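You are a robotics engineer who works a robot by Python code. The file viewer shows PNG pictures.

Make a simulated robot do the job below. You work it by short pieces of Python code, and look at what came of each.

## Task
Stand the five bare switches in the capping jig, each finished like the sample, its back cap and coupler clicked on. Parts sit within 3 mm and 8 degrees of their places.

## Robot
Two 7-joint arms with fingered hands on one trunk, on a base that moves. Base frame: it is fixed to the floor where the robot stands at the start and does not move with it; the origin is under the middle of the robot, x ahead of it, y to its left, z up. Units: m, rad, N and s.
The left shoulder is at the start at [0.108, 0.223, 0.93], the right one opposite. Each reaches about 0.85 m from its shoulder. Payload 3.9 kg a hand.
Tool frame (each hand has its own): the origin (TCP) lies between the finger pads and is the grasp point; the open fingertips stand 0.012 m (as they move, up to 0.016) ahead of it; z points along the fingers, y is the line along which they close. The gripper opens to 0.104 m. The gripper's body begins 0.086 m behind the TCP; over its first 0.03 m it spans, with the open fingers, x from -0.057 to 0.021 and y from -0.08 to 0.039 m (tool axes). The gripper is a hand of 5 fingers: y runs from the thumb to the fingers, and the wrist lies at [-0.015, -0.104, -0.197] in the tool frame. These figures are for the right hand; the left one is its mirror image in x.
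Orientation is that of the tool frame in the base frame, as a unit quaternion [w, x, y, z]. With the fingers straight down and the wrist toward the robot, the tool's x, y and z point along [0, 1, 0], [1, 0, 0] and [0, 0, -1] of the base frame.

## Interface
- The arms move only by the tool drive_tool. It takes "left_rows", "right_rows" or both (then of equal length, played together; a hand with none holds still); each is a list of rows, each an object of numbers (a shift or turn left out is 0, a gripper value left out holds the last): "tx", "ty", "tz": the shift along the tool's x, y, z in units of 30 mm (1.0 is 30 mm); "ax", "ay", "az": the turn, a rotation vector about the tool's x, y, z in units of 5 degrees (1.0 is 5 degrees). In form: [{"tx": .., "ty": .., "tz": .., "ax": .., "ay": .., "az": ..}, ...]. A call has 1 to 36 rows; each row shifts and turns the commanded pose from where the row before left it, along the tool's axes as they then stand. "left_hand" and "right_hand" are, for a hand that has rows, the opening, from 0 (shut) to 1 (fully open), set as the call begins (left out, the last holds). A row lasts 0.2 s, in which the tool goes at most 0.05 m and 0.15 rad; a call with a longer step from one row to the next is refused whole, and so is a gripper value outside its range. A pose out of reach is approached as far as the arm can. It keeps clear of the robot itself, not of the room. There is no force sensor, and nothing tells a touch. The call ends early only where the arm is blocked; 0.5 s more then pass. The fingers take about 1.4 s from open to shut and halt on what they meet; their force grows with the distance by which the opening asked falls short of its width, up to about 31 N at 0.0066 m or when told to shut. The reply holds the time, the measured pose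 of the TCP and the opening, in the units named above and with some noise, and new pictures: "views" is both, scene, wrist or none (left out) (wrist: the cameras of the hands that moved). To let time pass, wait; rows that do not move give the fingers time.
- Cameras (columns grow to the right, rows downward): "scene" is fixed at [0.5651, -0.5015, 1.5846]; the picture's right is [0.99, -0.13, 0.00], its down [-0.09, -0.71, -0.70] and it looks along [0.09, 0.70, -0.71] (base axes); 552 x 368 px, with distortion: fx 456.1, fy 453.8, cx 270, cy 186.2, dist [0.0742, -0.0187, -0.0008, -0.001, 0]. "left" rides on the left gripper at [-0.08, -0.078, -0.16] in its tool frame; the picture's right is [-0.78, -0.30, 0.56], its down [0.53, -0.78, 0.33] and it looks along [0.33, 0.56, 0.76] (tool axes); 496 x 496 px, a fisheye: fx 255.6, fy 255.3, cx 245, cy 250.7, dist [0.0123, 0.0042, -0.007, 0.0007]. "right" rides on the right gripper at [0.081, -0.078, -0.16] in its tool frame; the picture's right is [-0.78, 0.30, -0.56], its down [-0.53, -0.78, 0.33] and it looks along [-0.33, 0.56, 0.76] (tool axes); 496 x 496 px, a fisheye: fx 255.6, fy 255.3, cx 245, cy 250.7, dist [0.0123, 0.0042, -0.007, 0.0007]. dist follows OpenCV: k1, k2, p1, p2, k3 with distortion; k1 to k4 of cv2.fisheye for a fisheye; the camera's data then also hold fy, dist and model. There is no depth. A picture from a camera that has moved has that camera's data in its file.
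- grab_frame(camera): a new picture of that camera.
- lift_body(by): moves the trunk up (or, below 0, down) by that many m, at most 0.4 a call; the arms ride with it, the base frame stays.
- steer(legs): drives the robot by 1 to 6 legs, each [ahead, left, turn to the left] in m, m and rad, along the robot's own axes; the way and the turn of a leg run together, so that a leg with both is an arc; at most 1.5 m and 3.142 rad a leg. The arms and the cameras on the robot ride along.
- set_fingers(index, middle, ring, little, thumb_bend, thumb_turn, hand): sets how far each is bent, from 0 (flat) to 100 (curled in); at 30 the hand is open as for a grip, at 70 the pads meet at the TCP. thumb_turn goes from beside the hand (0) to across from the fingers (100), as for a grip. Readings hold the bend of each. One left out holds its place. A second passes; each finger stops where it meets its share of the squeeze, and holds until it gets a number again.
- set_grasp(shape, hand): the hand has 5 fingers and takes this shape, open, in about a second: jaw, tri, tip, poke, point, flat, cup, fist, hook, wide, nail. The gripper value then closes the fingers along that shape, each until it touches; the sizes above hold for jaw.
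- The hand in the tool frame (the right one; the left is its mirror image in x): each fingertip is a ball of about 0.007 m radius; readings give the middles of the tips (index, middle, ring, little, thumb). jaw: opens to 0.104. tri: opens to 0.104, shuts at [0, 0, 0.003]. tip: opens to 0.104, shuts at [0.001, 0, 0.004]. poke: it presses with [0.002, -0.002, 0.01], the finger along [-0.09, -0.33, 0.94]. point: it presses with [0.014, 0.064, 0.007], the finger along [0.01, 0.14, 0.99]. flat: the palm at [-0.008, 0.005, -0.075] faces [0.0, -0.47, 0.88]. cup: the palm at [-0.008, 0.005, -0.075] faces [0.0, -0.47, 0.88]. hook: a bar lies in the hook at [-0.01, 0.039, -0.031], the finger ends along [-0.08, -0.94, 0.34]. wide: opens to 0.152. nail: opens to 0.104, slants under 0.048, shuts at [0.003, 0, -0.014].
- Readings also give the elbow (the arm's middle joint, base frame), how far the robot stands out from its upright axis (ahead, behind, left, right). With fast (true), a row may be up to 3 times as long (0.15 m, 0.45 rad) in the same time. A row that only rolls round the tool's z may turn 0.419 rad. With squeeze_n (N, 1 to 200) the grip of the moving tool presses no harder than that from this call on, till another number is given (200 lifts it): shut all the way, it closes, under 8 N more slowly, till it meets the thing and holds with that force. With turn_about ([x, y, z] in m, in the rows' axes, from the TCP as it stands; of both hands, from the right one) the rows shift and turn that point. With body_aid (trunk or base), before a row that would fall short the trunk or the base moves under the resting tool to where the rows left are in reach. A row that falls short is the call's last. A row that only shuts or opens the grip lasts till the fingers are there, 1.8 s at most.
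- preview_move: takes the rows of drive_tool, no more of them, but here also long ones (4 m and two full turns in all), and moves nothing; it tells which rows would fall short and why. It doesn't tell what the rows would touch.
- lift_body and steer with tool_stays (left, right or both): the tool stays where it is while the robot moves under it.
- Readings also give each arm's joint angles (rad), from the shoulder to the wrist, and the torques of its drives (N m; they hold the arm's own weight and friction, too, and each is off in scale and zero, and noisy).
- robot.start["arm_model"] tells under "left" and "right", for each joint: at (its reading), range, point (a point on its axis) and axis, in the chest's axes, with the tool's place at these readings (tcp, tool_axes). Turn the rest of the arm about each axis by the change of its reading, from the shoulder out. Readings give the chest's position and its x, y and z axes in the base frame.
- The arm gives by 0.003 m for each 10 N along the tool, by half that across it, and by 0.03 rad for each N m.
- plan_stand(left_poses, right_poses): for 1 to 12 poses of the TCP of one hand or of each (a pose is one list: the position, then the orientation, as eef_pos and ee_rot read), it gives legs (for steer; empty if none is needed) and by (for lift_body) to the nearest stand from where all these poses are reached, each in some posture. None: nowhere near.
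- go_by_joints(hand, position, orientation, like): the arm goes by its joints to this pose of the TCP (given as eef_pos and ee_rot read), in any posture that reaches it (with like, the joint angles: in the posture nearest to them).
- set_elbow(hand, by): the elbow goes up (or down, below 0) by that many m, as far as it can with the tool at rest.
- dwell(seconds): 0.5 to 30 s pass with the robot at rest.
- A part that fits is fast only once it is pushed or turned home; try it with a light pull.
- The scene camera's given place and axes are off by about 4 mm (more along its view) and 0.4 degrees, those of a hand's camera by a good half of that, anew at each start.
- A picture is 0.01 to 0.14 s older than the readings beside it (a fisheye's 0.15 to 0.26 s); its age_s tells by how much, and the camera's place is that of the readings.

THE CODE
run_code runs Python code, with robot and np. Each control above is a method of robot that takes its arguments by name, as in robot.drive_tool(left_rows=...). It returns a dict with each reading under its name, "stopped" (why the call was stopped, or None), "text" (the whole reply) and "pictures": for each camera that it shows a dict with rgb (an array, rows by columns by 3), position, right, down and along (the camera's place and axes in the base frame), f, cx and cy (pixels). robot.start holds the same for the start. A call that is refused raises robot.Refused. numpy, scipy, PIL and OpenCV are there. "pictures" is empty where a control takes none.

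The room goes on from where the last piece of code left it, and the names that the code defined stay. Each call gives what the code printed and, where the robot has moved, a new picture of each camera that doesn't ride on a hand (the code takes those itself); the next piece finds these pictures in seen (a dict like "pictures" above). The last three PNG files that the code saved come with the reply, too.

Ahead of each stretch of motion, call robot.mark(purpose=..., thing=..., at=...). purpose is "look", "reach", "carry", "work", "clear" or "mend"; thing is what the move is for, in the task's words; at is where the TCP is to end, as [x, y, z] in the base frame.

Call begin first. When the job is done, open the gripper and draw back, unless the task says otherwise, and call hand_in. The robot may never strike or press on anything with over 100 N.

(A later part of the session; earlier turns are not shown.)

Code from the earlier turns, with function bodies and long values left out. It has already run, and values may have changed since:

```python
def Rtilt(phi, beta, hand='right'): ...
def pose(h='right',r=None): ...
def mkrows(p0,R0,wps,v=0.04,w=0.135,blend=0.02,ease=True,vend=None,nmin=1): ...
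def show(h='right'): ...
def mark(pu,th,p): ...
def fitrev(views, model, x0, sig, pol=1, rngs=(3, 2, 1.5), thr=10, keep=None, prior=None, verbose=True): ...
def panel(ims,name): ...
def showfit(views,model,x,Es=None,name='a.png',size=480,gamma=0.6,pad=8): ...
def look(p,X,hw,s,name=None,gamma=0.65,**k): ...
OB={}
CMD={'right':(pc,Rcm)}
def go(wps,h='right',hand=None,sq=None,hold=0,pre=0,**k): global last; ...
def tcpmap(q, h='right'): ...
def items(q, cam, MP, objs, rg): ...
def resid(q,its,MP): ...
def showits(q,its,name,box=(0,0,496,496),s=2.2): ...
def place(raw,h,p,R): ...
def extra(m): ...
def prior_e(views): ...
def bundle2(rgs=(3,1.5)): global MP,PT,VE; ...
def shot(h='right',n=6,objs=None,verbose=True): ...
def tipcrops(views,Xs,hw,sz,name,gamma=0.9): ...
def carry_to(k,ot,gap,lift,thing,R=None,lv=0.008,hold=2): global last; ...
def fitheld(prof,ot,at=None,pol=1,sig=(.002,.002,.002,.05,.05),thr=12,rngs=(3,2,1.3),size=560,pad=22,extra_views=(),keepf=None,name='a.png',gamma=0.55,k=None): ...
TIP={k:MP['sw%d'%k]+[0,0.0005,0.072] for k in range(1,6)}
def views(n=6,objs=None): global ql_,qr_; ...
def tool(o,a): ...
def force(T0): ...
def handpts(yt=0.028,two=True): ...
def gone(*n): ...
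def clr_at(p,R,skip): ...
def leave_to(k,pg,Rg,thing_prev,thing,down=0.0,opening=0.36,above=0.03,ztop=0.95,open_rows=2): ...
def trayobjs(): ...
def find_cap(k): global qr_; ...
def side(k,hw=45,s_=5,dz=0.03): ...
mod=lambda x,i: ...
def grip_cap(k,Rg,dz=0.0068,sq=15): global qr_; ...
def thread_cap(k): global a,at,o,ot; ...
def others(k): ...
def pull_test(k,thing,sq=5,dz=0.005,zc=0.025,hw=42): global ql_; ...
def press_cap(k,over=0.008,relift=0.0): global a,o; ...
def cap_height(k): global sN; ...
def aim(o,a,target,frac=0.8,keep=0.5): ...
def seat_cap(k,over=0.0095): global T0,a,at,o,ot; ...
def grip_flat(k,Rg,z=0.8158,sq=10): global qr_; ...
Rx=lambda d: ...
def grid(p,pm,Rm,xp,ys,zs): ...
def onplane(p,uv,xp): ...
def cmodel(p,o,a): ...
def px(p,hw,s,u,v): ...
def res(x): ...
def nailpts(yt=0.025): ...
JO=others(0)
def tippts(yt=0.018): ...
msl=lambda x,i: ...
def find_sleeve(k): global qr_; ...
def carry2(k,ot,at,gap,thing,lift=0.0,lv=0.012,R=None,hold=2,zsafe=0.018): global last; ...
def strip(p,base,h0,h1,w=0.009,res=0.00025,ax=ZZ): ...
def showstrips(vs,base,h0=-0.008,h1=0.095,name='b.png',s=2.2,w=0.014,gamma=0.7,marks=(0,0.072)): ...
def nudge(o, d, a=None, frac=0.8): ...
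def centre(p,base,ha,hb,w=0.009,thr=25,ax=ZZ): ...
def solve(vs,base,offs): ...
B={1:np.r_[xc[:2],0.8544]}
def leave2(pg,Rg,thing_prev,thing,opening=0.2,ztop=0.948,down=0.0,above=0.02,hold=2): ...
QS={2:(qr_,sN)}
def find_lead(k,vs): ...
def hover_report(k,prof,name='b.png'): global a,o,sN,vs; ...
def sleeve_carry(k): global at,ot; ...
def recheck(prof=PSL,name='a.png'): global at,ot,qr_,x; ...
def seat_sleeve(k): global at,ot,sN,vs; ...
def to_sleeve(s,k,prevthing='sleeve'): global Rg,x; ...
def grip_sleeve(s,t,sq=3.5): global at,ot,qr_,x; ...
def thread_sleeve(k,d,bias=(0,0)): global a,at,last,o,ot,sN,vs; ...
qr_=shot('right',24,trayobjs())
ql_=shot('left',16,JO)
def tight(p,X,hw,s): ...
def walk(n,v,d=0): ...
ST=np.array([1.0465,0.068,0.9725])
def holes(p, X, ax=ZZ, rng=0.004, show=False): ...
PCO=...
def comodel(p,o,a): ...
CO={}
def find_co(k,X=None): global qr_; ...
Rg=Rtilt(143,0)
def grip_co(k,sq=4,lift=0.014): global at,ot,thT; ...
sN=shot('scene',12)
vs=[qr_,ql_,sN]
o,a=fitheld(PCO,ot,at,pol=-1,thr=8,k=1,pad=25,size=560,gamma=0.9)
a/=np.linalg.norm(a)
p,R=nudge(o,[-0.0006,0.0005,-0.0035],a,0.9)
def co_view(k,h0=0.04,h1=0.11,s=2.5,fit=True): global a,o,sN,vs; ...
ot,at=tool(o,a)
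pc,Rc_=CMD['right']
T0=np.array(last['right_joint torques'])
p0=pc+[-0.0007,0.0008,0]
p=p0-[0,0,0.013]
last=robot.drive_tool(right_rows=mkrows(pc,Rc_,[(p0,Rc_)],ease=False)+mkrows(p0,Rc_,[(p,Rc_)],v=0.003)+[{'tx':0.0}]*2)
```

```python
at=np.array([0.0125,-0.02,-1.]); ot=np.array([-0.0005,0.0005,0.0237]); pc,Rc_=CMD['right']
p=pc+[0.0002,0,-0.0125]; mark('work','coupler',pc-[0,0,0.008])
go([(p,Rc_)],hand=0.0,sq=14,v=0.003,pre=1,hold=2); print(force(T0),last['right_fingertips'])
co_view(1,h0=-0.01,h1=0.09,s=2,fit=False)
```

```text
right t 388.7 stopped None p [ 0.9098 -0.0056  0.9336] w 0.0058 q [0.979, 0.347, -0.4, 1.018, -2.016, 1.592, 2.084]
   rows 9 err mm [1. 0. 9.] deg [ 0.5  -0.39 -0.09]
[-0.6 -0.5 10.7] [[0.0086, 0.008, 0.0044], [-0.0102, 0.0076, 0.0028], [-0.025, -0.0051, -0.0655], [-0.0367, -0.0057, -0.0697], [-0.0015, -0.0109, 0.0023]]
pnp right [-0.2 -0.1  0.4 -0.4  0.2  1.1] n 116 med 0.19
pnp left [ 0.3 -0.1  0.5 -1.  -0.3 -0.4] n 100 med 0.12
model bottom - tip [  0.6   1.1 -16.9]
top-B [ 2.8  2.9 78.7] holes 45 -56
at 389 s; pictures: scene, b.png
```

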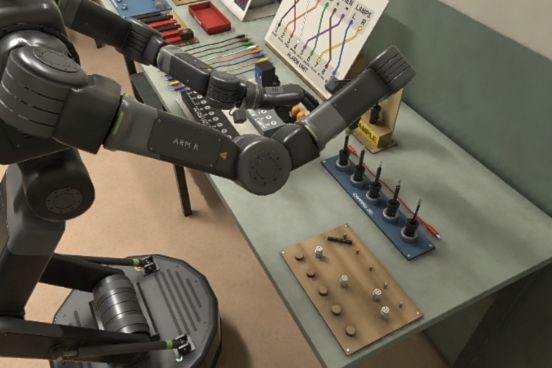

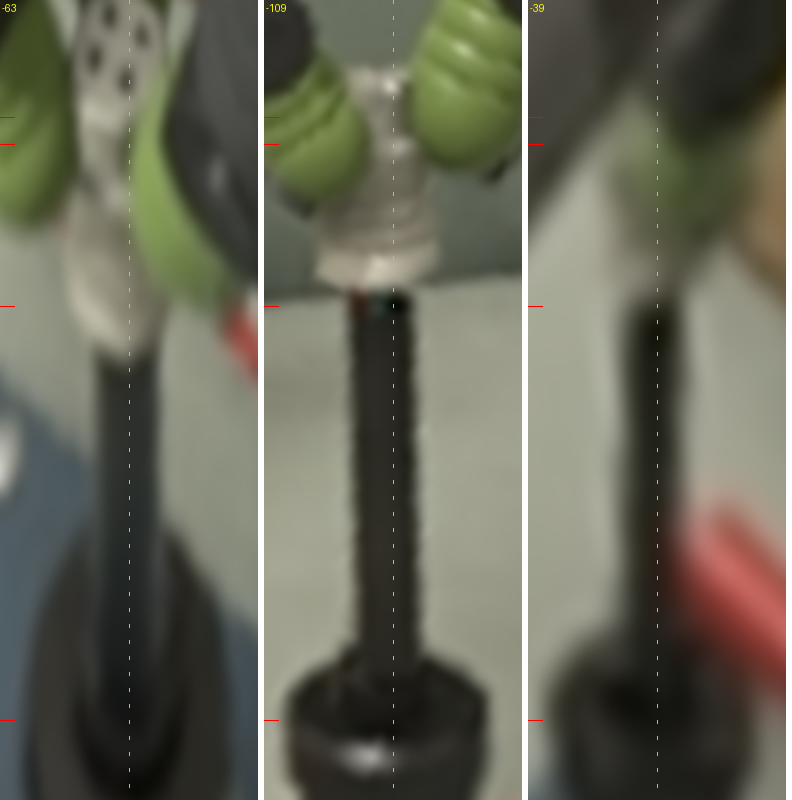

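```python
qs,ss_=QS[2]
xs,Es=fitrev([qs,ss_],mod,[1.0465,0.068,0.890,0,0],[.003,.003,.003,.003,.003],thr=12,rngs=(3,2,1.5),keep=lambda i,E,X,H:H>0.001)
mco=lambda x,i:(x[:3],np.array([x[3],x[4],1.0]),PCO)
xq,Eq=fitrev([qs,ss_,ql_],mco,[*xs[:2],xs[2]+0.0043+0.054,0,0],[.002,.002,.003,.003,.003],pol=-1,thr=8,rngs=(3,2,1.5))
print('sample coupler bottom over cap bottom',(xq[2]-xs[2])*1000,'over switch top',(xq[2]-xs[2]-0.0044)*1000)
panel(showfit([qs,ss_],mod,xs,Es,None,size=300)+showfit([qs,ss_,ql_],mco,xq,Eq,None,size=300,gamma=1.0),'a.png')
SB=np.r_[xs[:2],xs[2]+0.0044]
showstrips([qs,ql_,ss_],SB,h0=-0.01,h1=0.09,s=2,w=0.016,gamma=0.6,marks=(0,0.0517,0.072,0.0753))
o1,a1=fitheld(PCO,ot,at,pol=-1,thr=8,k=1,pad=25,size=450,gamma=0.9,sig=(.002,.002,.002,.02,.02),name='c.png'); print((o1-B[1])*1000)
```

```text
fit [ 1.0487  0.0688  0.8881  0.0001 -0.0003] sd [0.76 0.72 0.43 3.   3.01] n [22, 15] med 0.15
fit [ 1.0477  0.0687  0.9489 -0.0007 -0.001 ] sd [0.32 0.17 0.12 3.08 3.19] n [29, 27, 50] med 0.3
sample coupler bottom over cap bottom 60.82153773150911 over switch top 56.42153773150911
fit [ 0.9101 -0.005   0.9106 -0.0126  0.0279] sd [ 0.14  0.14  0.11 10.15 14.57] n [26, 33] med 0.24
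in tool [-0.0003  0.0007  0.0225] [ 0.0302  0.0122 -0.9995] tilt deg [-0.7  1.6] ('to tip mm', array([  0.6,   1.3, -15.8]))
[ 0.851   1.5755 56.2424]
at 389 s; pictures: a.png, b.png, c.png
```

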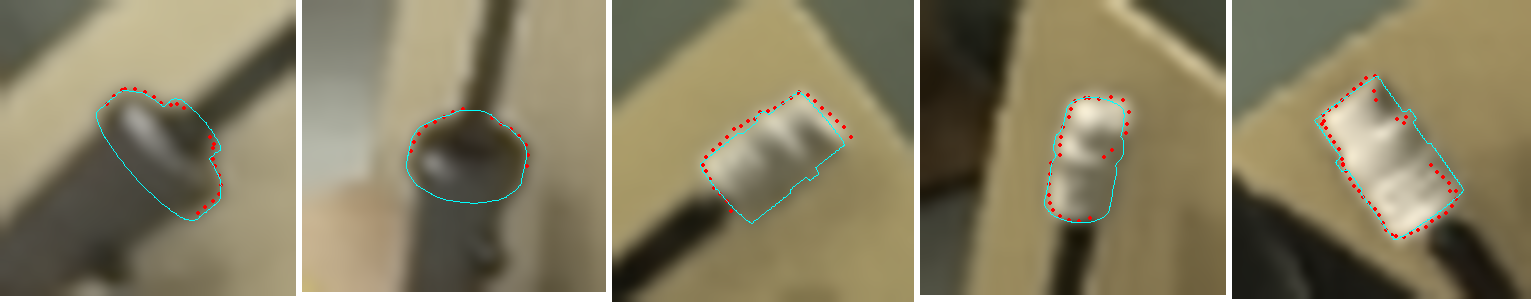

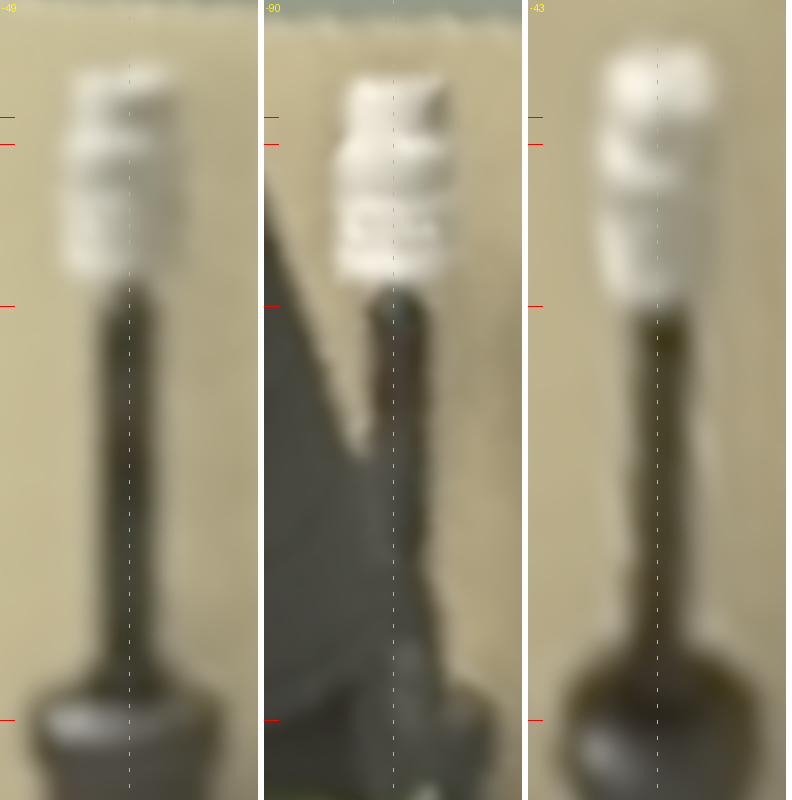

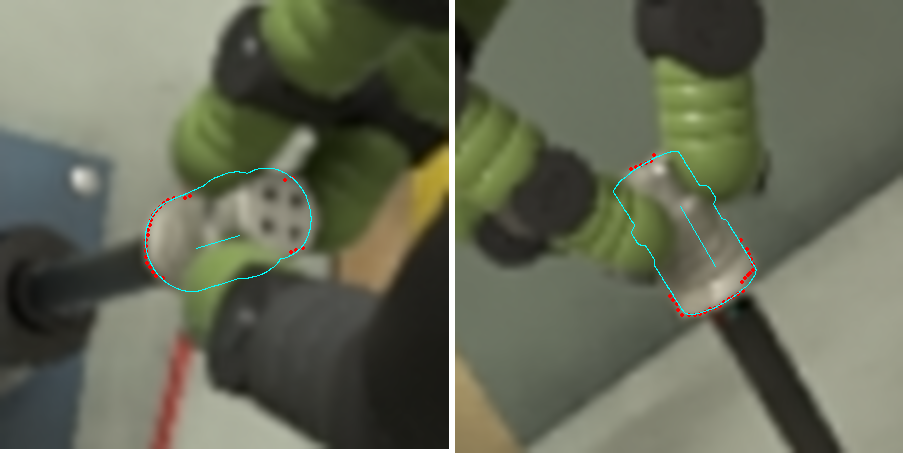

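```python
pc,Rc_=CMD['right']; go([(pc+[-0.0003,-0.0006,-0.0015],Rc_)],hold=1); print(force(T0),last['right_fingertips'])
ql_=shot('left',6,JO)
def pull_co(k,dz=0.007):
    global ql_
    pc,Rc_=CMD['right']; pp,RR=pose(); q0=ql_
    mark('work','coupler',np.r_[pc[:2],pp[2]+dz])
    go([(np.r_[pc[:2],pp[2]+dz],Rc_)],v=0.004,hand=0.0,sq=5,hold=2); print(last['right_fingertips'])
    ql_=shot('left',6,JO); showstrips([q0,ql_],B[k],h0=-0.035,h1=0.095,s=1.7,w=0.025,gamma=0.6,marks=(0,0.0517,0.056,0.08))
pull_co(1)
```

```text
right t 389.2 stopped None p [ 0.91   -0.006   0.9333] w 0.0059 q [0.979, 0.347, -0.4, 1.014, -2.016, 1.59, 2.08]
   rows 2 err mm [ 1.5  0.3 10.2] deg [ 0.46 -0.5  -0.09]
[-1.4 -0.9 13.7] [[0.0086, 0.008, 0.0044], [-0.0102, 0.0076, 0.0028], [-0.025, -0.0051, -0.0655], [-0.0367, -0.0057, -0.0697], [-0.0015, -0.0109, 0.0023]]
pnp left [ 0.8 -0.1  0.3 -0.8  0.9 -0.7] n 100 med 0.06
right t 390.9 stopped None p [ 0.9085 -0.0069  0.9407] w 0.0048 q [0.986, 0.354, -0.401, 1.038, -2.011, 1.613, 2.107]
   rows 8 err mm [-0.  -0.7  0.4] deg [0.17 0.08 0.03]
[[0.0086, 0.008, 0.0044], [-0.0081, 0.0088, 0.0042], [-0.0242, -0.0048, -0.0641], [-0.0367, -0.0057, -0.0697], [-0.0005, -0.0119, 0.0027]]
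pnp left [ 0.2 -0.2  0.6 -0.4 -1.  -0.6] n 100 med 0.1
at 391 s; pictures: scene, b.png
```

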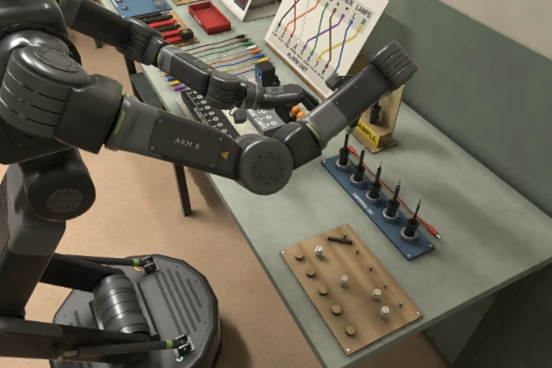

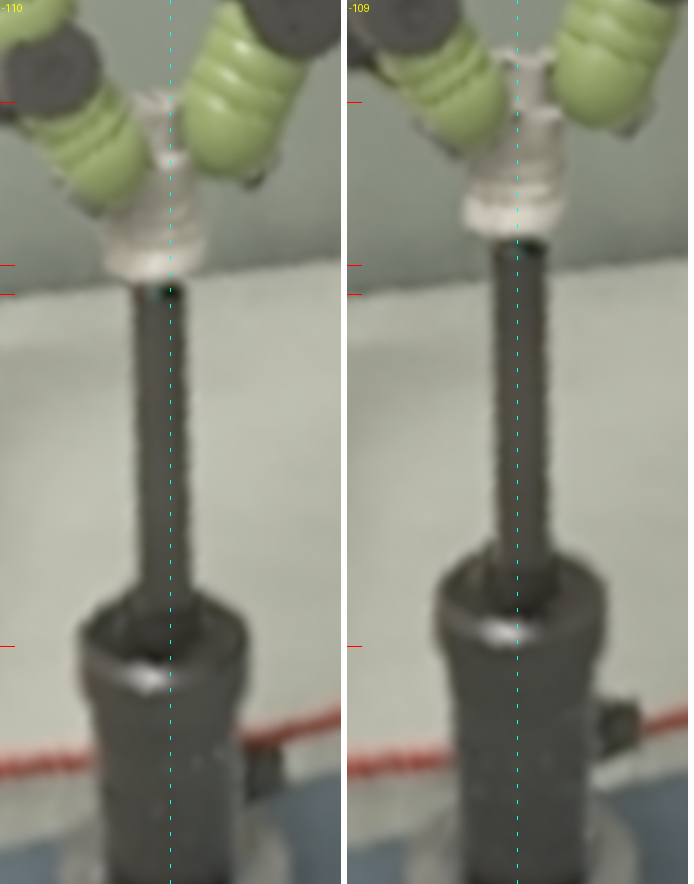

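```python
def to_co(c,phi,k_prev,down=0.0068):
    global Rg
    Rg=Rtilt(phi,0); pg=np.r_[CO[c][0][:2],0.8283]-Rg[:,1]*0.001-[0.0005,-0.0003,0]
    print('at grip',clr_at(pg,Rg,('co%d'%c,)))
    OB['w%d'%k_prev]=(B[k_prev][0],B[k_prev][1],0.0075,0.935)
    leave2(pg,Rg,'coupler','coupler',opening=0.25,ztop=0.962,down=down,above=0.018)
    X,th,t,im=find_co(c); CO[c]=(X,th)
    global ql_,sN
    ql_=shot('left',6,JO); sN=shot('scene',8)
    panel([im]+showstrips([ql_,sN],B[k_prev],h0=-0.045,h1=0.09,s=1.1,name=None,marks=(0,0.0517,0.056,0.08),w=0.025),'b.png'); return t
HP=handpts(0.0205); t=to_co(2,148,1)
```

```text
at grip {'peg2': 13, 'table': 16, 'peg1': 25, 'co3': 42, 'peg3': 44}
right t 391.6 stopped None p [ 0.9095 -0.0074  0.934 ] w 0.0048 q [0.981, 0.354, -0.403, 1.026, -2.012, 1.6, 2.093]
   rows 2 err mm [ 1.  -1.2  0.5] deg [ 0.24 -0.07  0.03]
{'co2': 11, 'w1': 14, 'peg2': 26, 'sample': 29, 'table': 34}
11 ['every row is in reach']
right t 393.3 stopped None p [ 0.9093 -0.0074  0.9341] w 0.0244 q [0.981, 0.354, -0.403, 1.026, -2.012, 1.602, 2.093]
   rows 1 err mm [ 0.7 -1.2  0.6] deg [0.17 0.08 0.03]
right t 396.9 stopped None p [ 0.7121 -0.2078  0.8293] w 0.0244 q [0.059, 0.726, 0.194, 1.625, -1.848, 1.482, 2.066]
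   rows 16 err mm [-0.5 -0.6  1. ] deg [0.46 0.16 0.2 ]
pnp right [ 0.4 -2.  -0.2 -2.2  0.7 -2.3] n 116 med 0.11
map-cmd [-0.2  0.7  2.1] top [ 0.7135 -0.2067  0.8294] 45 3.25 -88 in tool [-0.001   0.0005  0.001 ] [[0.0081, 0.0201, 0.0038], [-0.0081, 0.0206, 0.0039], [-0.0248, -0.0071, -0.0547], [-0.0358, -0.0082, -0.0624], [0.0004, -0.0211, 0.0036]]
pnp left [ 0.1 -0.2  0.8 -0.9 -0.8 -0.4] n 101 med 0.12
at 397 s; pictures: scene, b.png
```

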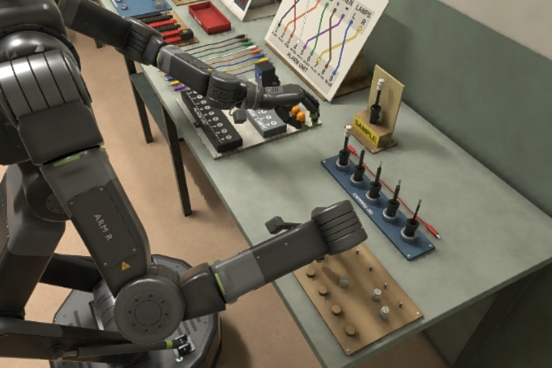

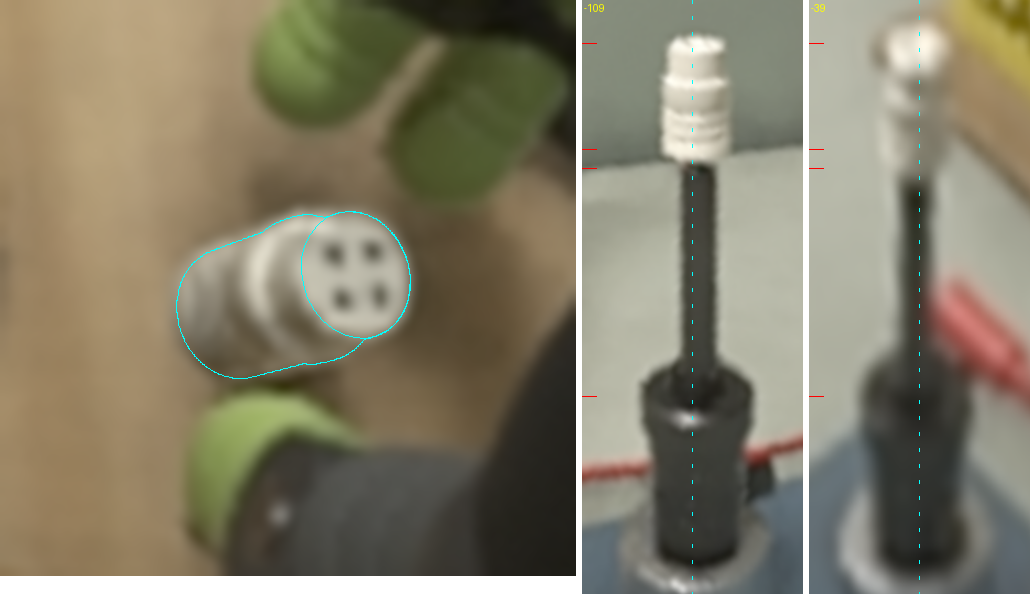

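```python
pc,Rc_=CMD['right']; go([(pc+[0.0004,0,-0.0014],Rc_)]); grip_co(2)
```

```text
right t 397.7 stopped None p [ 0.7135 -0.2076  0.8289] w 0.0244 q [0.061, 0.724, 0.192, 1.62, -1.848, 1.48, 2.063]
   rows 1 err mm [ 0.5 -0.3  2. ] deg [0.46 0.16 0.2 ]
right t 399.3 stopped None p [ 0.7134 -0.2078  0.8289] w 0.0054 q [0.061, 0.726, 0.192, 1.62, -1.848, 1.48, 2.063]
   rows 2 err mm [ 0.4 -0.5  2. ] deg [0.46 0.16 0.2 ]
pnp right [-0.5 -0.3 -0.5 -1.6 -1.5 -1.4] n 115 med 0.12
map-cmd [-0.5 -0.6  2. ] top [ 0.714  -0.2066  0.8294] 47 3.19 -67 in tool [-0.0006  0.0019 -0.0005] [[0.0091, 0.0088, 0.0042], [-0.009, 0.0098, 0.0042], [-0.0248, -0.0062, -0.0596], [-0.0366, -0.008, -0.0663], [-0.0002, -0.0117, 0.0025]]
span 0.020999999999999998
right t 400.4 stopped None p [ 0.7138 -0.2077  0.8426] w 0.0051 q [0.068, 0.738, 0.197, 1.644, -1.838, 1.497, 2.091]
   rows 5 err mm [ 0.8 -0.4  1.7] deg [0.51 0.01 0.2 ]
pnp right [-0.6 -0.4  0.7 -0.6 -8.9  0.5] n 116 med 0.15
map-cmd [-0.8  0.4 -0. ] top [ 0.7119 -0.2069  0.8434] 48 3.17 -71 in tool [ 0.0003 -0.0002 -0.0025] [[0.0091, 0.0088, 0.0042], [-0.009, 0.0098, 0.0042], [-0.0249, -0.0064, -0.061], [-0.0361, -0.0072, -0.066], [-0.0002, -0.0117, 0.0025]]
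holes vs heading 79.24883329332772 -> place at 145.75116670667228
at 400 s; pictures: scene, a.png
```

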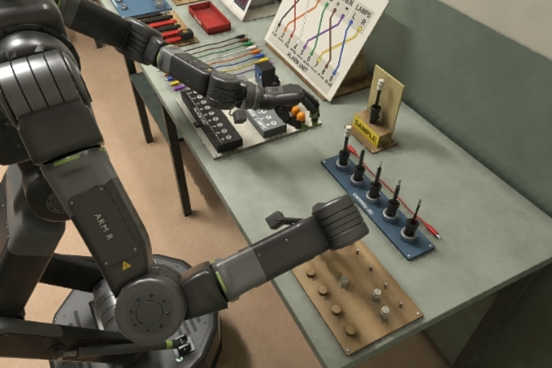

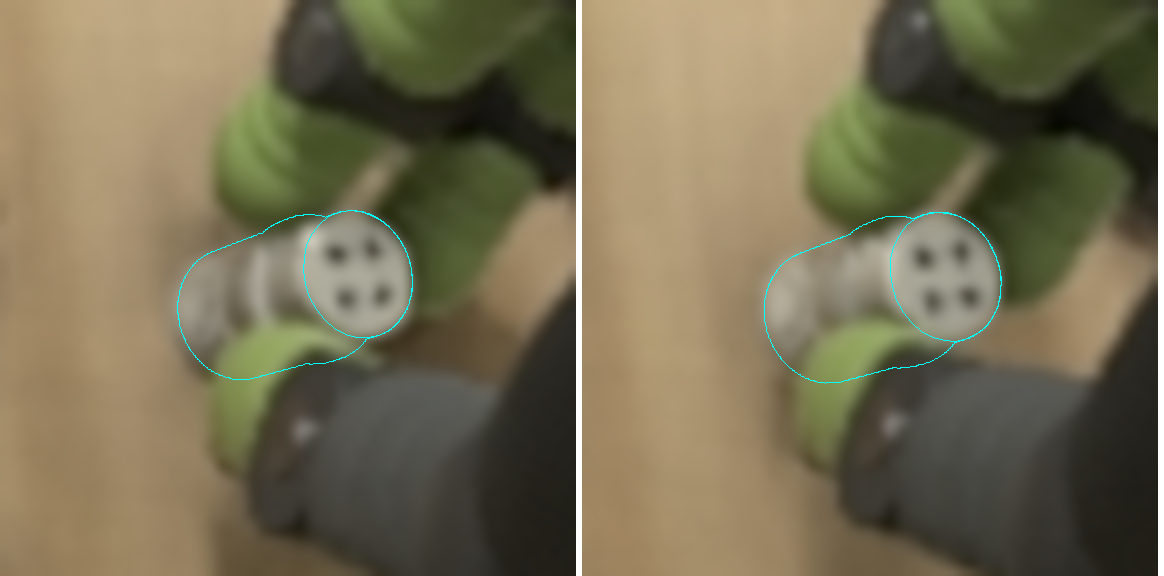

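```python
ot=np.array([-0.0004,0.0012,0.0233]); at=np.array([0.0,0.0,-1.]); HP=handpts(0.013)
carry2(2,ot+Rtilt(146,0).T@[-0.0003,-0.0006,0],at,0.003,'coupler',lift=0.012,lv=0.016,R=Rtilt(146,0))
co_view(2); panel([look(qr_,ST,16,16,gamma=1.2),tight(qr_,ST,10,26)],'c.png')
```

```text
{'w2': 16, 'w1': 31, 'peg2': 35, 'peg1': 36, 'table': 41}
11 ['every row is in reach']
right t 403.5 stopped None p [ 0.9065 -0.0684  0.9522] w 0.0058 q [0.864, 0.468, -0.272, 1.237, -2.089, 1.548, 2.363]
err [ 0.1 -0.2  0. ] [[0.0082, 0.0089, 0.0041], [-0.009, 0.0098, 0.0042], [-0.0247, -0.0044, -0.0623], [-0.0374, -0.0072, -0.0675], [-0.0014, -0.0125, 0.0028]]
pnp right [-0.   0.2 -0.5 -1.4 -0.5 -0.7] n 153 med 0.21
pnp left [ 0.2 -0.2  0.7 -0.9 -0.7 -0.8] n 101 med 0.11
fit [ 0.9071 -0.0679  0.9299  0.0035 -0.0062] sd [ 0.14  0.13  0.09 11.21  8.39] n [26, 35] med 0.11
in tool [-0.0002  0.0014  0.0225] [-0.0061  0.0012 -1.    ] tilt deg [ 0.2 -0.4] ('to tip mm', array([-1. ,  0.2,  3.5]))
model bottom - tip [-0.9 -0.   2.7]
top-B [ 0.2 -0.7 98.3] holes 45 -81
at 404 s; pictures: scene, a.png, b.png, c.png
```

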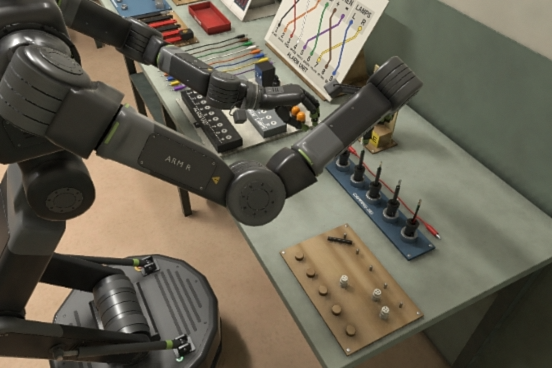

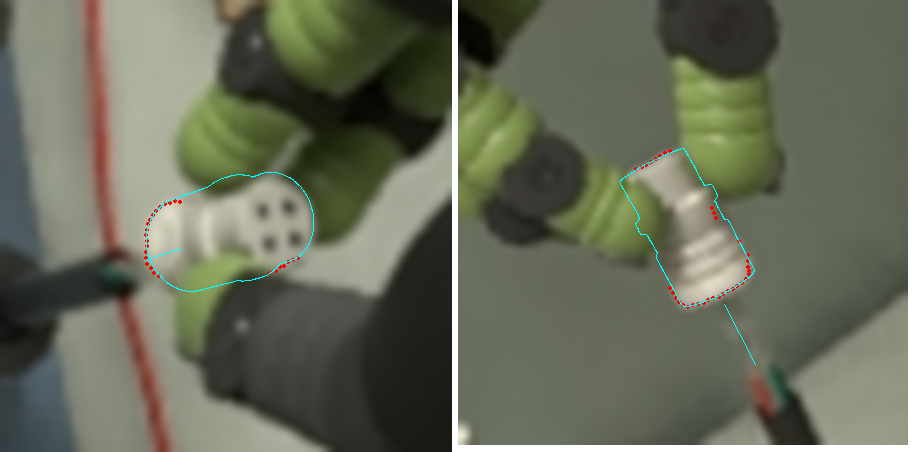

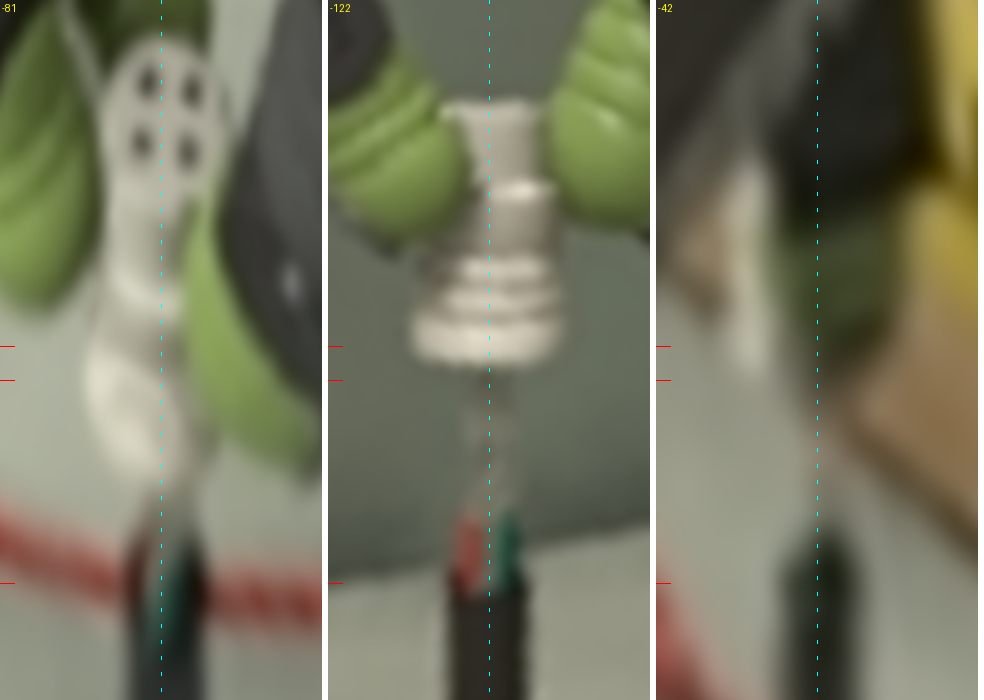

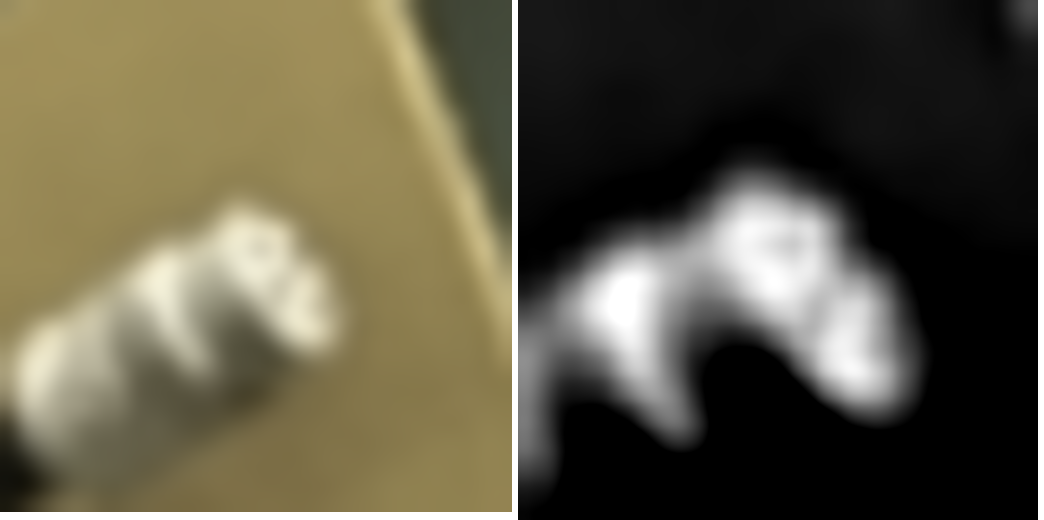

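```python
def thread_co(k,d):
    global ot,at,T0,last
    ot,at=tool(o,a); pc,Rc_=CMD['right']; T0=np.array(last['right_joint torques']); gap=o[2]-TIP[k][2]
    p0=pc+np.r_[-np.array(d),-0.0003]; p=np.r_[p0[:2],pc[2]-gap-0.0115]
    mark('carry','coupler',p-[0,0,0.005])
    last=robot.drive_tool(right_rows=mkrows(pc,Rc_,[(p0,Rc_)],ease=False)+mkrows(p0,Rc_,[(p,Rc_)],v=0.0035)+[{'tx':0.0}]*2); CMD['right']=(p,Rc_); show(); print('err',((pose()[0]-p)*1000).round(1),force(T0),last['right_fingertips'])
    co_view(k,h0=0.0,h1=0.1,s=1.8)
thread_co(2,[-0.0004,0.0003])
```

```text
right t 405.4 stopped None p [ 0.9062 -0.0679  0.9385] w 0.0058 q [0.843, 0.463, -0.278, 1.222, -2.093, 1.518, 2.342]
err [-0.5  0.6  1.3] [-0.1  0.1  0. ] [[0.0082, 0.0089, 0.0041], [-0.009, 0.0098, 0.0042], [-0.0247, -0.0044, -0.0623], [-0.0374, -0.0072, -0.0675], [-0.0014, -0.0125, 0.0028]]
pnp right [-0.1 -0.1  0.5 -0.5  1.   0.7] n 146 med 0.18
pnp left [ 0.2 -0.2  0.7 -0.9 -0.9 -0.9] n 100 med 0.11
fit [ 0.9075 -0.0668  0.9149  0.0012 -0.0211] sd [ 0.12  0.12  0.1  11.14  9.97] n [29, 42] med 0.18
in tool [-0.0002  0.0013  0.0233] [-0.0126 -0.0106 -0.9999] tilt deg [ 0.1 -1.2] ('to tip mm', array([ -0.6,   1.3, -11.5]))
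model bottom - tip [ -0.5   1.4 -10.7]
top-B [ 0.1  0.4 84.9] holes 46 -79
at 405 s; pictures: scene, a.png, b.png
```

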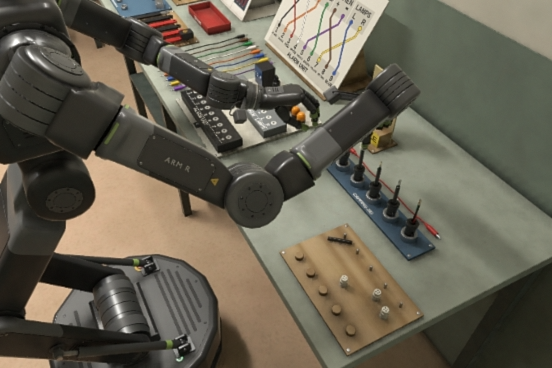

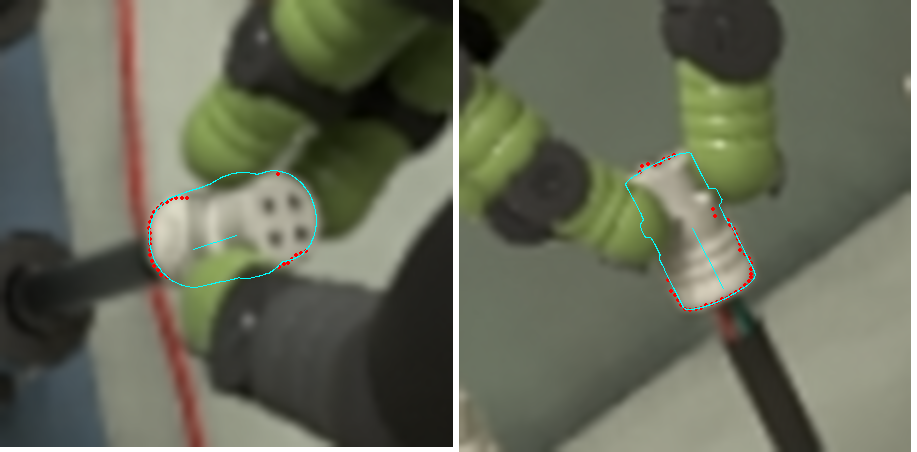

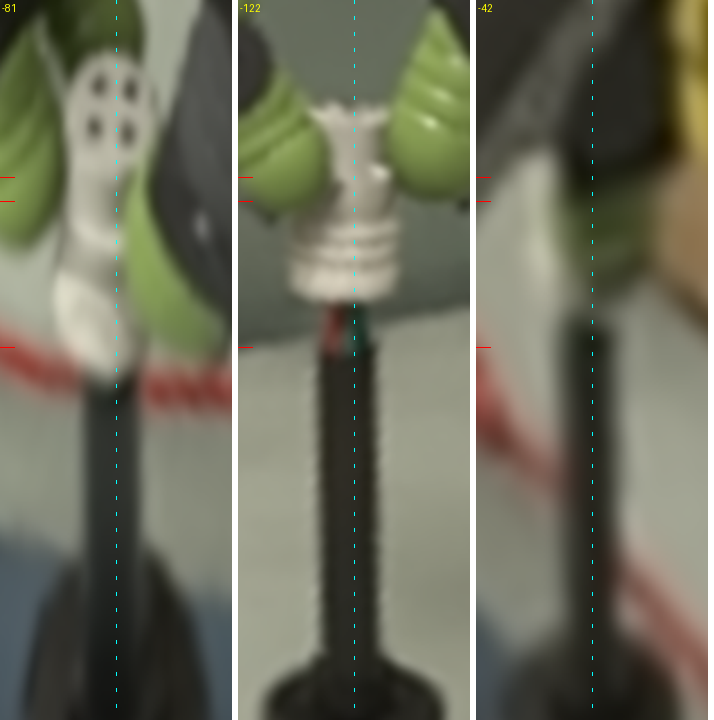

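```python
def press_co(k,over=0.009):
    global ot,at,o,a
    ot,at=tool(o,a); pc,Rc_=CMD['right']; d=B[k]+[0,0,0.056]-o
    p1=pc+d*[0.8,0.8,1]+[-0.0002,-0.0004,0]; mark('work','coupler',p1)
    go([(p1,Rc_),(p1-[0,0,over],Rc_)],hand=0.0,sq=14,v=0.003,pre=1,hold=2,blend=0.0005); print(force(T0),last['right_fingertips'])
    ot=ot-[0,0,0.001]; co_view(k,h0=-0.01,h1=0.09,s=1.8); print('coupler over switch',((o-B[k])*1000).round(1))
press_co(2)
```

```text
right t 407.3 stopped None p [ 0.9065 -0.0698  0.9326] w 0.0042 q [0.838, 0.464, -0.278, 1.204, -2.087, 1.503, 2.325]
   rows 9 err mm [-0.3  0.4  8.9] deg [ 0.41 -0.46  0.01]
[ 2.5  1.  13.2] [[0.0091, 0.0082, 0.0042], [-0.0093, 0.0087, 0.0039], [-0.0259, -0.0048, -0.0651], [-0.0365, -0.0063, -0.0701], [-0.0006, -0.0109, 0.0029]]
pnp right [-0.  -0.2  0.2  0.3  0.5 -0.9] n 137 med 0.11
pnp left [-0.1  0.3  0.  -2.7 -0.  -0.8] n 101 med 0.08
fit [ 0.9077 -0.0683  0.9102  0.0008 -0.0205] sd [ 0.12  0.12  0.14 11.96  8.65] n [28, 36] med 0.16
in tool [-0.0001  0.0013  0.0224] [-0.0156 -0.0059 -0.9999] tilt deg [ 0.  -1.2] ('to tip mm', array([ -0.3,  -0.2, -16.2]))
model bottom - tip [ -0.3  -0.4 -16.1]
top-B [ 0.7 -0.4 79.5] holes 48 -72
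coupler over switch [-0.   0.1 55.8]
at 407 s; pictures: scene, a.png, b.png
```

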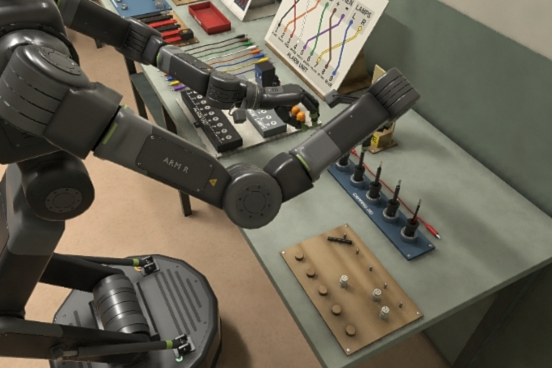

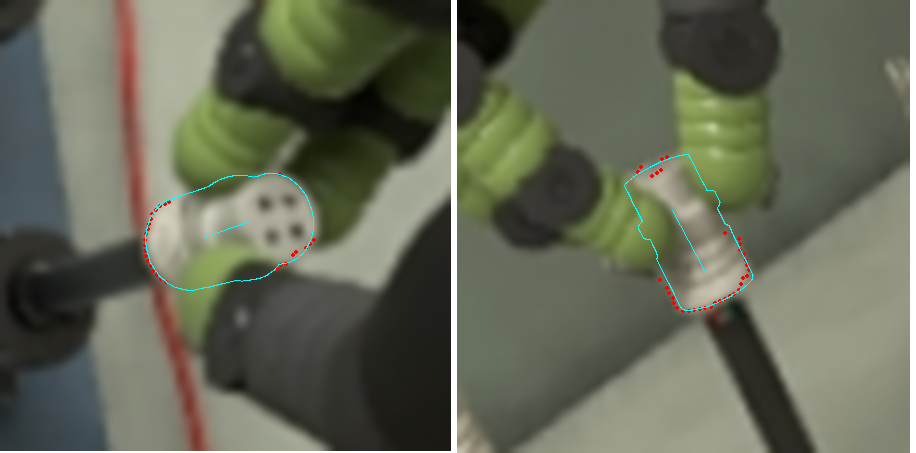

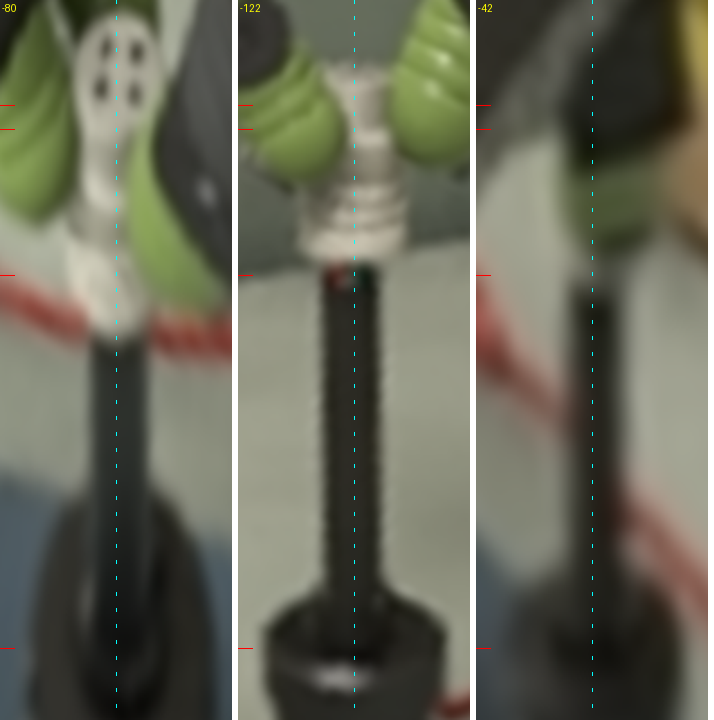

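```python
pull_co(2,0.006)
```

```text
right t 408.9 stopped None p [ 0.9078 -0.0699  0.9392] w 0.0041 q [0.85, 0.469, -0.281, 1.215, -2.086, 1.525, 2.344]
   rows 7 err mm [1.  0.4 0.6] deg [0.21 0.15 0.24]
[[0.0091, 0.0082, 0.0042], [-0.0094, 0.0098, 0.0043], [-0.0244, -0.0046, -0.0652], [-0.0365, -0.0063, -0.0701], [-0.0001, -0.0117, 0.0033]]
pnp left [-0.1  0.1  0.4 -1.9 -1.5 -0.8] n 101 med 0.11
at 409 s; pictures: scene, b.png
```

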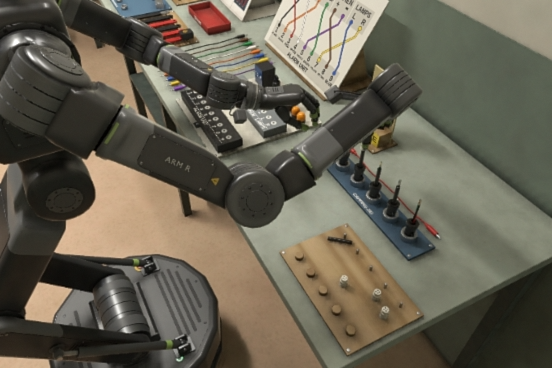

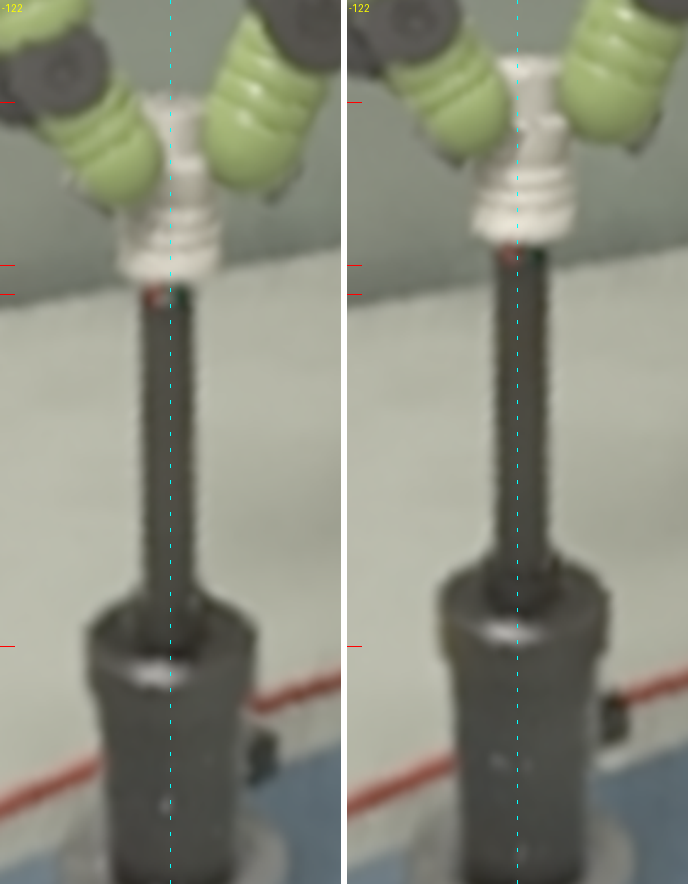

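```python
def to_co(c,phi,k_prev,down=0.0062):
    global Rg,ql_,sN
    Rg=Rtilt(phi,0); pg=np.r_[CO[c][0][:2],0.8272]-Rg[:,1]*0.001-[0.0005,-0.0003,0]
    print('at grip',clr_at(pg,Rg,('co%d'%c,)))
    OB['w%d'%k_prev]=(B[k_prev][0],B[k_prev][1],0.0075,0.935)
    leave2(pg,Rg,'coupler','coupler',opening=0.25,ztop=0.962,down=down,above=0.018)
    X,th,t,im=find_co(c); CO[c]=(X,th)
    ql_=shot('left',6,JO); sN=shot('scene',8)
    panel([im]+showstrips([ql_,sN],B[k_prev],h0=-0.045,h1=0.09,s=1.1,name=None,marks=(0,0.0517,0.056,0.08),w=0.025),'b.png'); return t
HP=handpts(0.0205); t=to_co(3,157,2)
for k in (3,4): find_lead(k,[ql_,sN])
```

```text
at grip {'table': 15, 'peg4': 24, 'peg3': 27, 'peg2': 35, 'co4': 40}
right t 409.6 stopped None p [ 0.9067 -0.0707  0.934 ] w 0.0041 q [0.843, 0.468, -0.283, 1.21, -2.087, 1.515, 2.337]
   rows 2 err mm [-0.  -0.4  1.6] deg [0.26 0.25 0.13]
{'co3': 10, 'w2': 14, 'w1': 33, 'peg4': 33, 'table': 33}
11 ['every row is in reach']
right t 411.3 stopped None p [ 0.9067 -0.0707  0.934 ] w 0.0239 q [0.843, 0.468, -0.283, 1.21, -2.087, 1.515, 2.337]
   rows 1 err mm [-0.  -0.4  1.6] deg [0.21 0.15 0.13]
right t 414.9 stopped None p [ 0.7185 -0.2894  0.8271] w 0.0239 q [0.222, 0.827, 0.155, 1.264, -1.744, 1.604, 1.703]
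   rows 17 err mm [-0.1  0.1 -0.1] deg [ 0.38  0.34 -0.19]
pnp right [-0.4  0.1  0.4  0.  -0.5 -0.9] n 156 med 0.12
map-cmd [-0.3  0.1 -0.7] top [ 0.7196 -0.2886  0.8294] 68 3.19 -75 in tool [-0.0009  0.0012 -0.0029] [[0.0089, 0.0202, 0.004], [-0.0086, 0.0207, 0.0041], [-0.0243, -0.0074, -0.0547], [-0.0375, -0.0087, -0.061], [0.0, -0.0215, 0.0034]]
pnp left [-0.1  0.   0.4 -1.6 -1.2 -0.5] n 101 med 0.09
fit [ 0.9072 -0.1309  0.85   -0.0006 -0.0001] sd [0.19 0.18 0.13 3.99 3.91] n [30, 19] med 0.1
3 cap moved [-0.8 -0.4] [array([0.1, 8.3]), array([-0.2,  8.3])]
fit [ 0.9073 -0.1935  0.85    0.      0.    ] sd [0.18 0.19 0.14 3.94 3.94] n [29, 18] med 0.09
4 cap moved [0.1 0.6] [array([0. , 8.3]), array([-0.4,  8.3])]
at 415 s; pictures: scene, b.png
```

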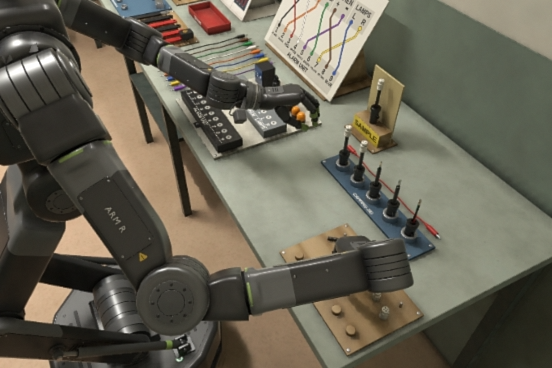

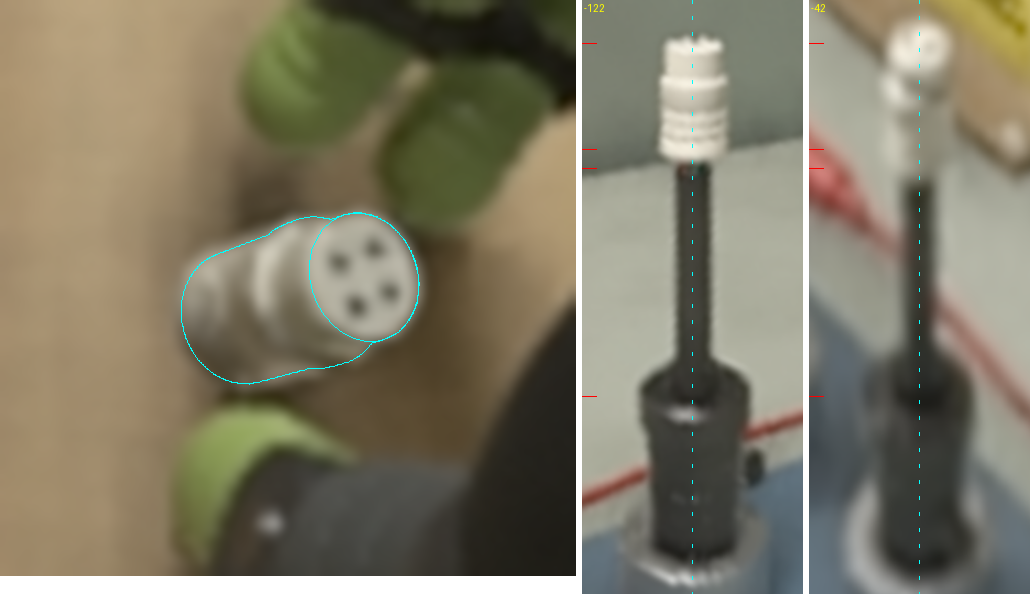

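```python
for k in (3,4): TIP[k]=B[k]+[0.0002,0.0002,0.072]
grip_co(3)
```

```text
right t 416.3 stopped None p [ 0.7184 -0.2899  0.8276] w 0.0054 q [0.222, 0.829, 0.157, 1.264, -1.742, 1.604, 1.703]
   rows 2 err mm [-0.2 -0.5  0.4] deg [ 0.38  0.34 -0.19]
pnp right [-0.5  0.2  0.1 -0.2 -0.6 -1.9] n 157 med 0.12
map-cmd [-0.5 -0.6 -0. ] top [ 0.7195 -0.2893  0.8294] 62 3.16 -59 in tool [-0.0011  0.0012 -0.0022] [[0.0088, 0.01, 0.0048], [-0.0082, 0.0096, 0.0037], [-0.0253, -0.0074, -0.059], [-0.0356, -0.008, -0.0646], [0.0003, -0.0125, 0.0035]]
span 0.0223
right t 417.5 stopped None p [ 0.7189 -0.2894  0.8408] w 0.0054 q [0.225, 0.845, 0.162, 1.29, -1.73, 1.623, 1.733]
   rows 5 err mm [ 0.3  0.  -0.4] deg [ 0.38  0.34 -0.19]
pnp right [-0.4  0.6  0.3 -1.3 -0.7 -1.4] n 154 med 0.12
map-cmd [ 0.2 -0.6 -1.2] top [ 0.7191 -0.2893  0.8434] 63 3.28 -54 in tool [ 0.      0.0009 -0.0034] [[0.0088, 0.01, 0.0048], [-0.0082, 0.0096, 0.0037], [-0.0249, -0.006, -0.0623], [-0.0362, -0.0067, -0.0678], [0.0003, -0.0125, 0.0035]]
holes vs heading 86.20247828128248 -> place at 138.79752171871752
at 417 s; pictures: scene, a.png
```

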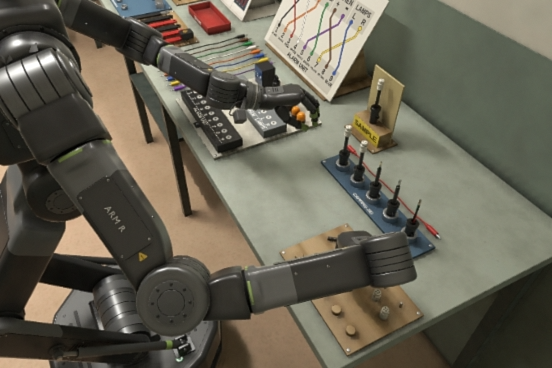

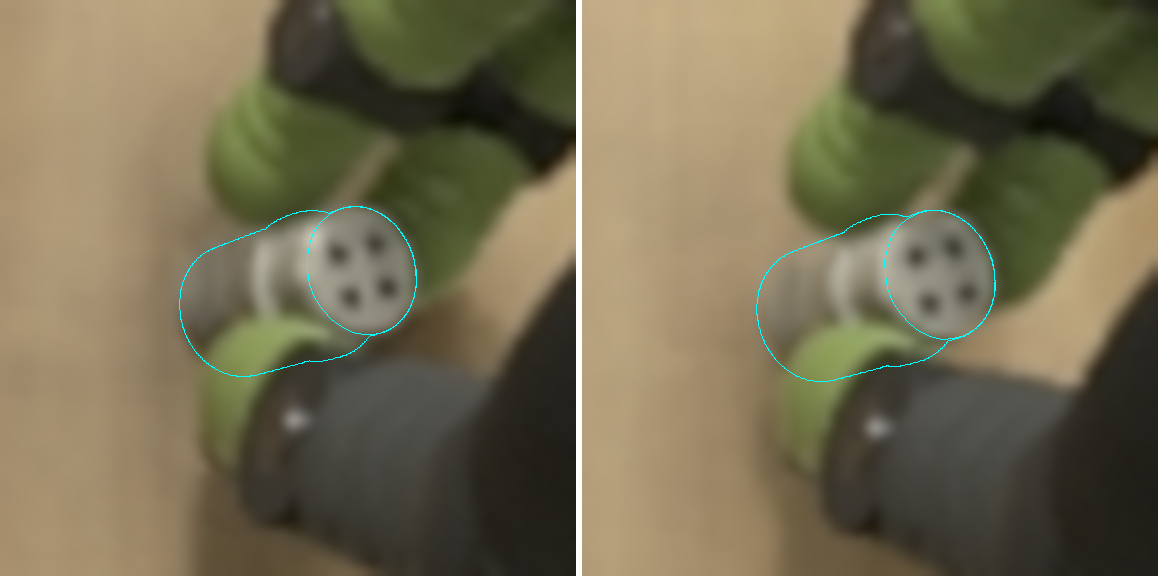

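```python
ot=np.array([-0.0005,0.0012,0.0213]); at=np.array([0.0,0.0,-1.]); HP=handpts(0.013)
carry2(3,ot+Rtilt(139,0).T@[-0.0006,-0.0003,0],at,0.003,'coupler',lift=0.012,lv=0.016,R=Rtilt(139,0))
co_view(3)
```

```text
{'w3': 14, 'w2': 32, 'peg3': 40, 'table': 41, 'peg4': 43}
11 ['every row is in reach']
right t 420.5 stopped None p [ 0.9063 -0.1318  0.9495] w 0.0057 q [0.846, 0.553, -0.22, 1.196, -2.079, 1.524, 2.363]
err [ 0.5 -0.8 -0.7] [[0.0091, 0.009, 0.0035], [-0.0078, 0.0113, 0.0043], [-0.0243, -0.0047, -0.0643], [-0.0369, -0.0068, -0.068], [-0.0006, -0.0123, 0.0032]]
pnp right [-0.1 -0.4  0.   0.   0.8  0.7] n 168 med 0.2
pnp left [-0.1  0.1  0.5 -2.1 -1.2 -0.7] n 101 med 0.11
fit [ 0.9083 -0.1301  0.9285 -0.02   -0.0151] sd [ 0.11  0.17  0.11 11.84  9.01] n [24, 30] med 0.2
in tool [-0.0007  0.0022  0.0211] [ 0.0117 -0.021  -0.9997] tilt deg [-1.1 -0.9] ('to tip mm', array([0.9, 0.6, 2.1]))
model bottom - tip [0.1 0.  1.9]
top-B [ 0.3 -0.3 97.5] holes 46 -90
at 421 s; pictures: scene, a.png, b.png
```

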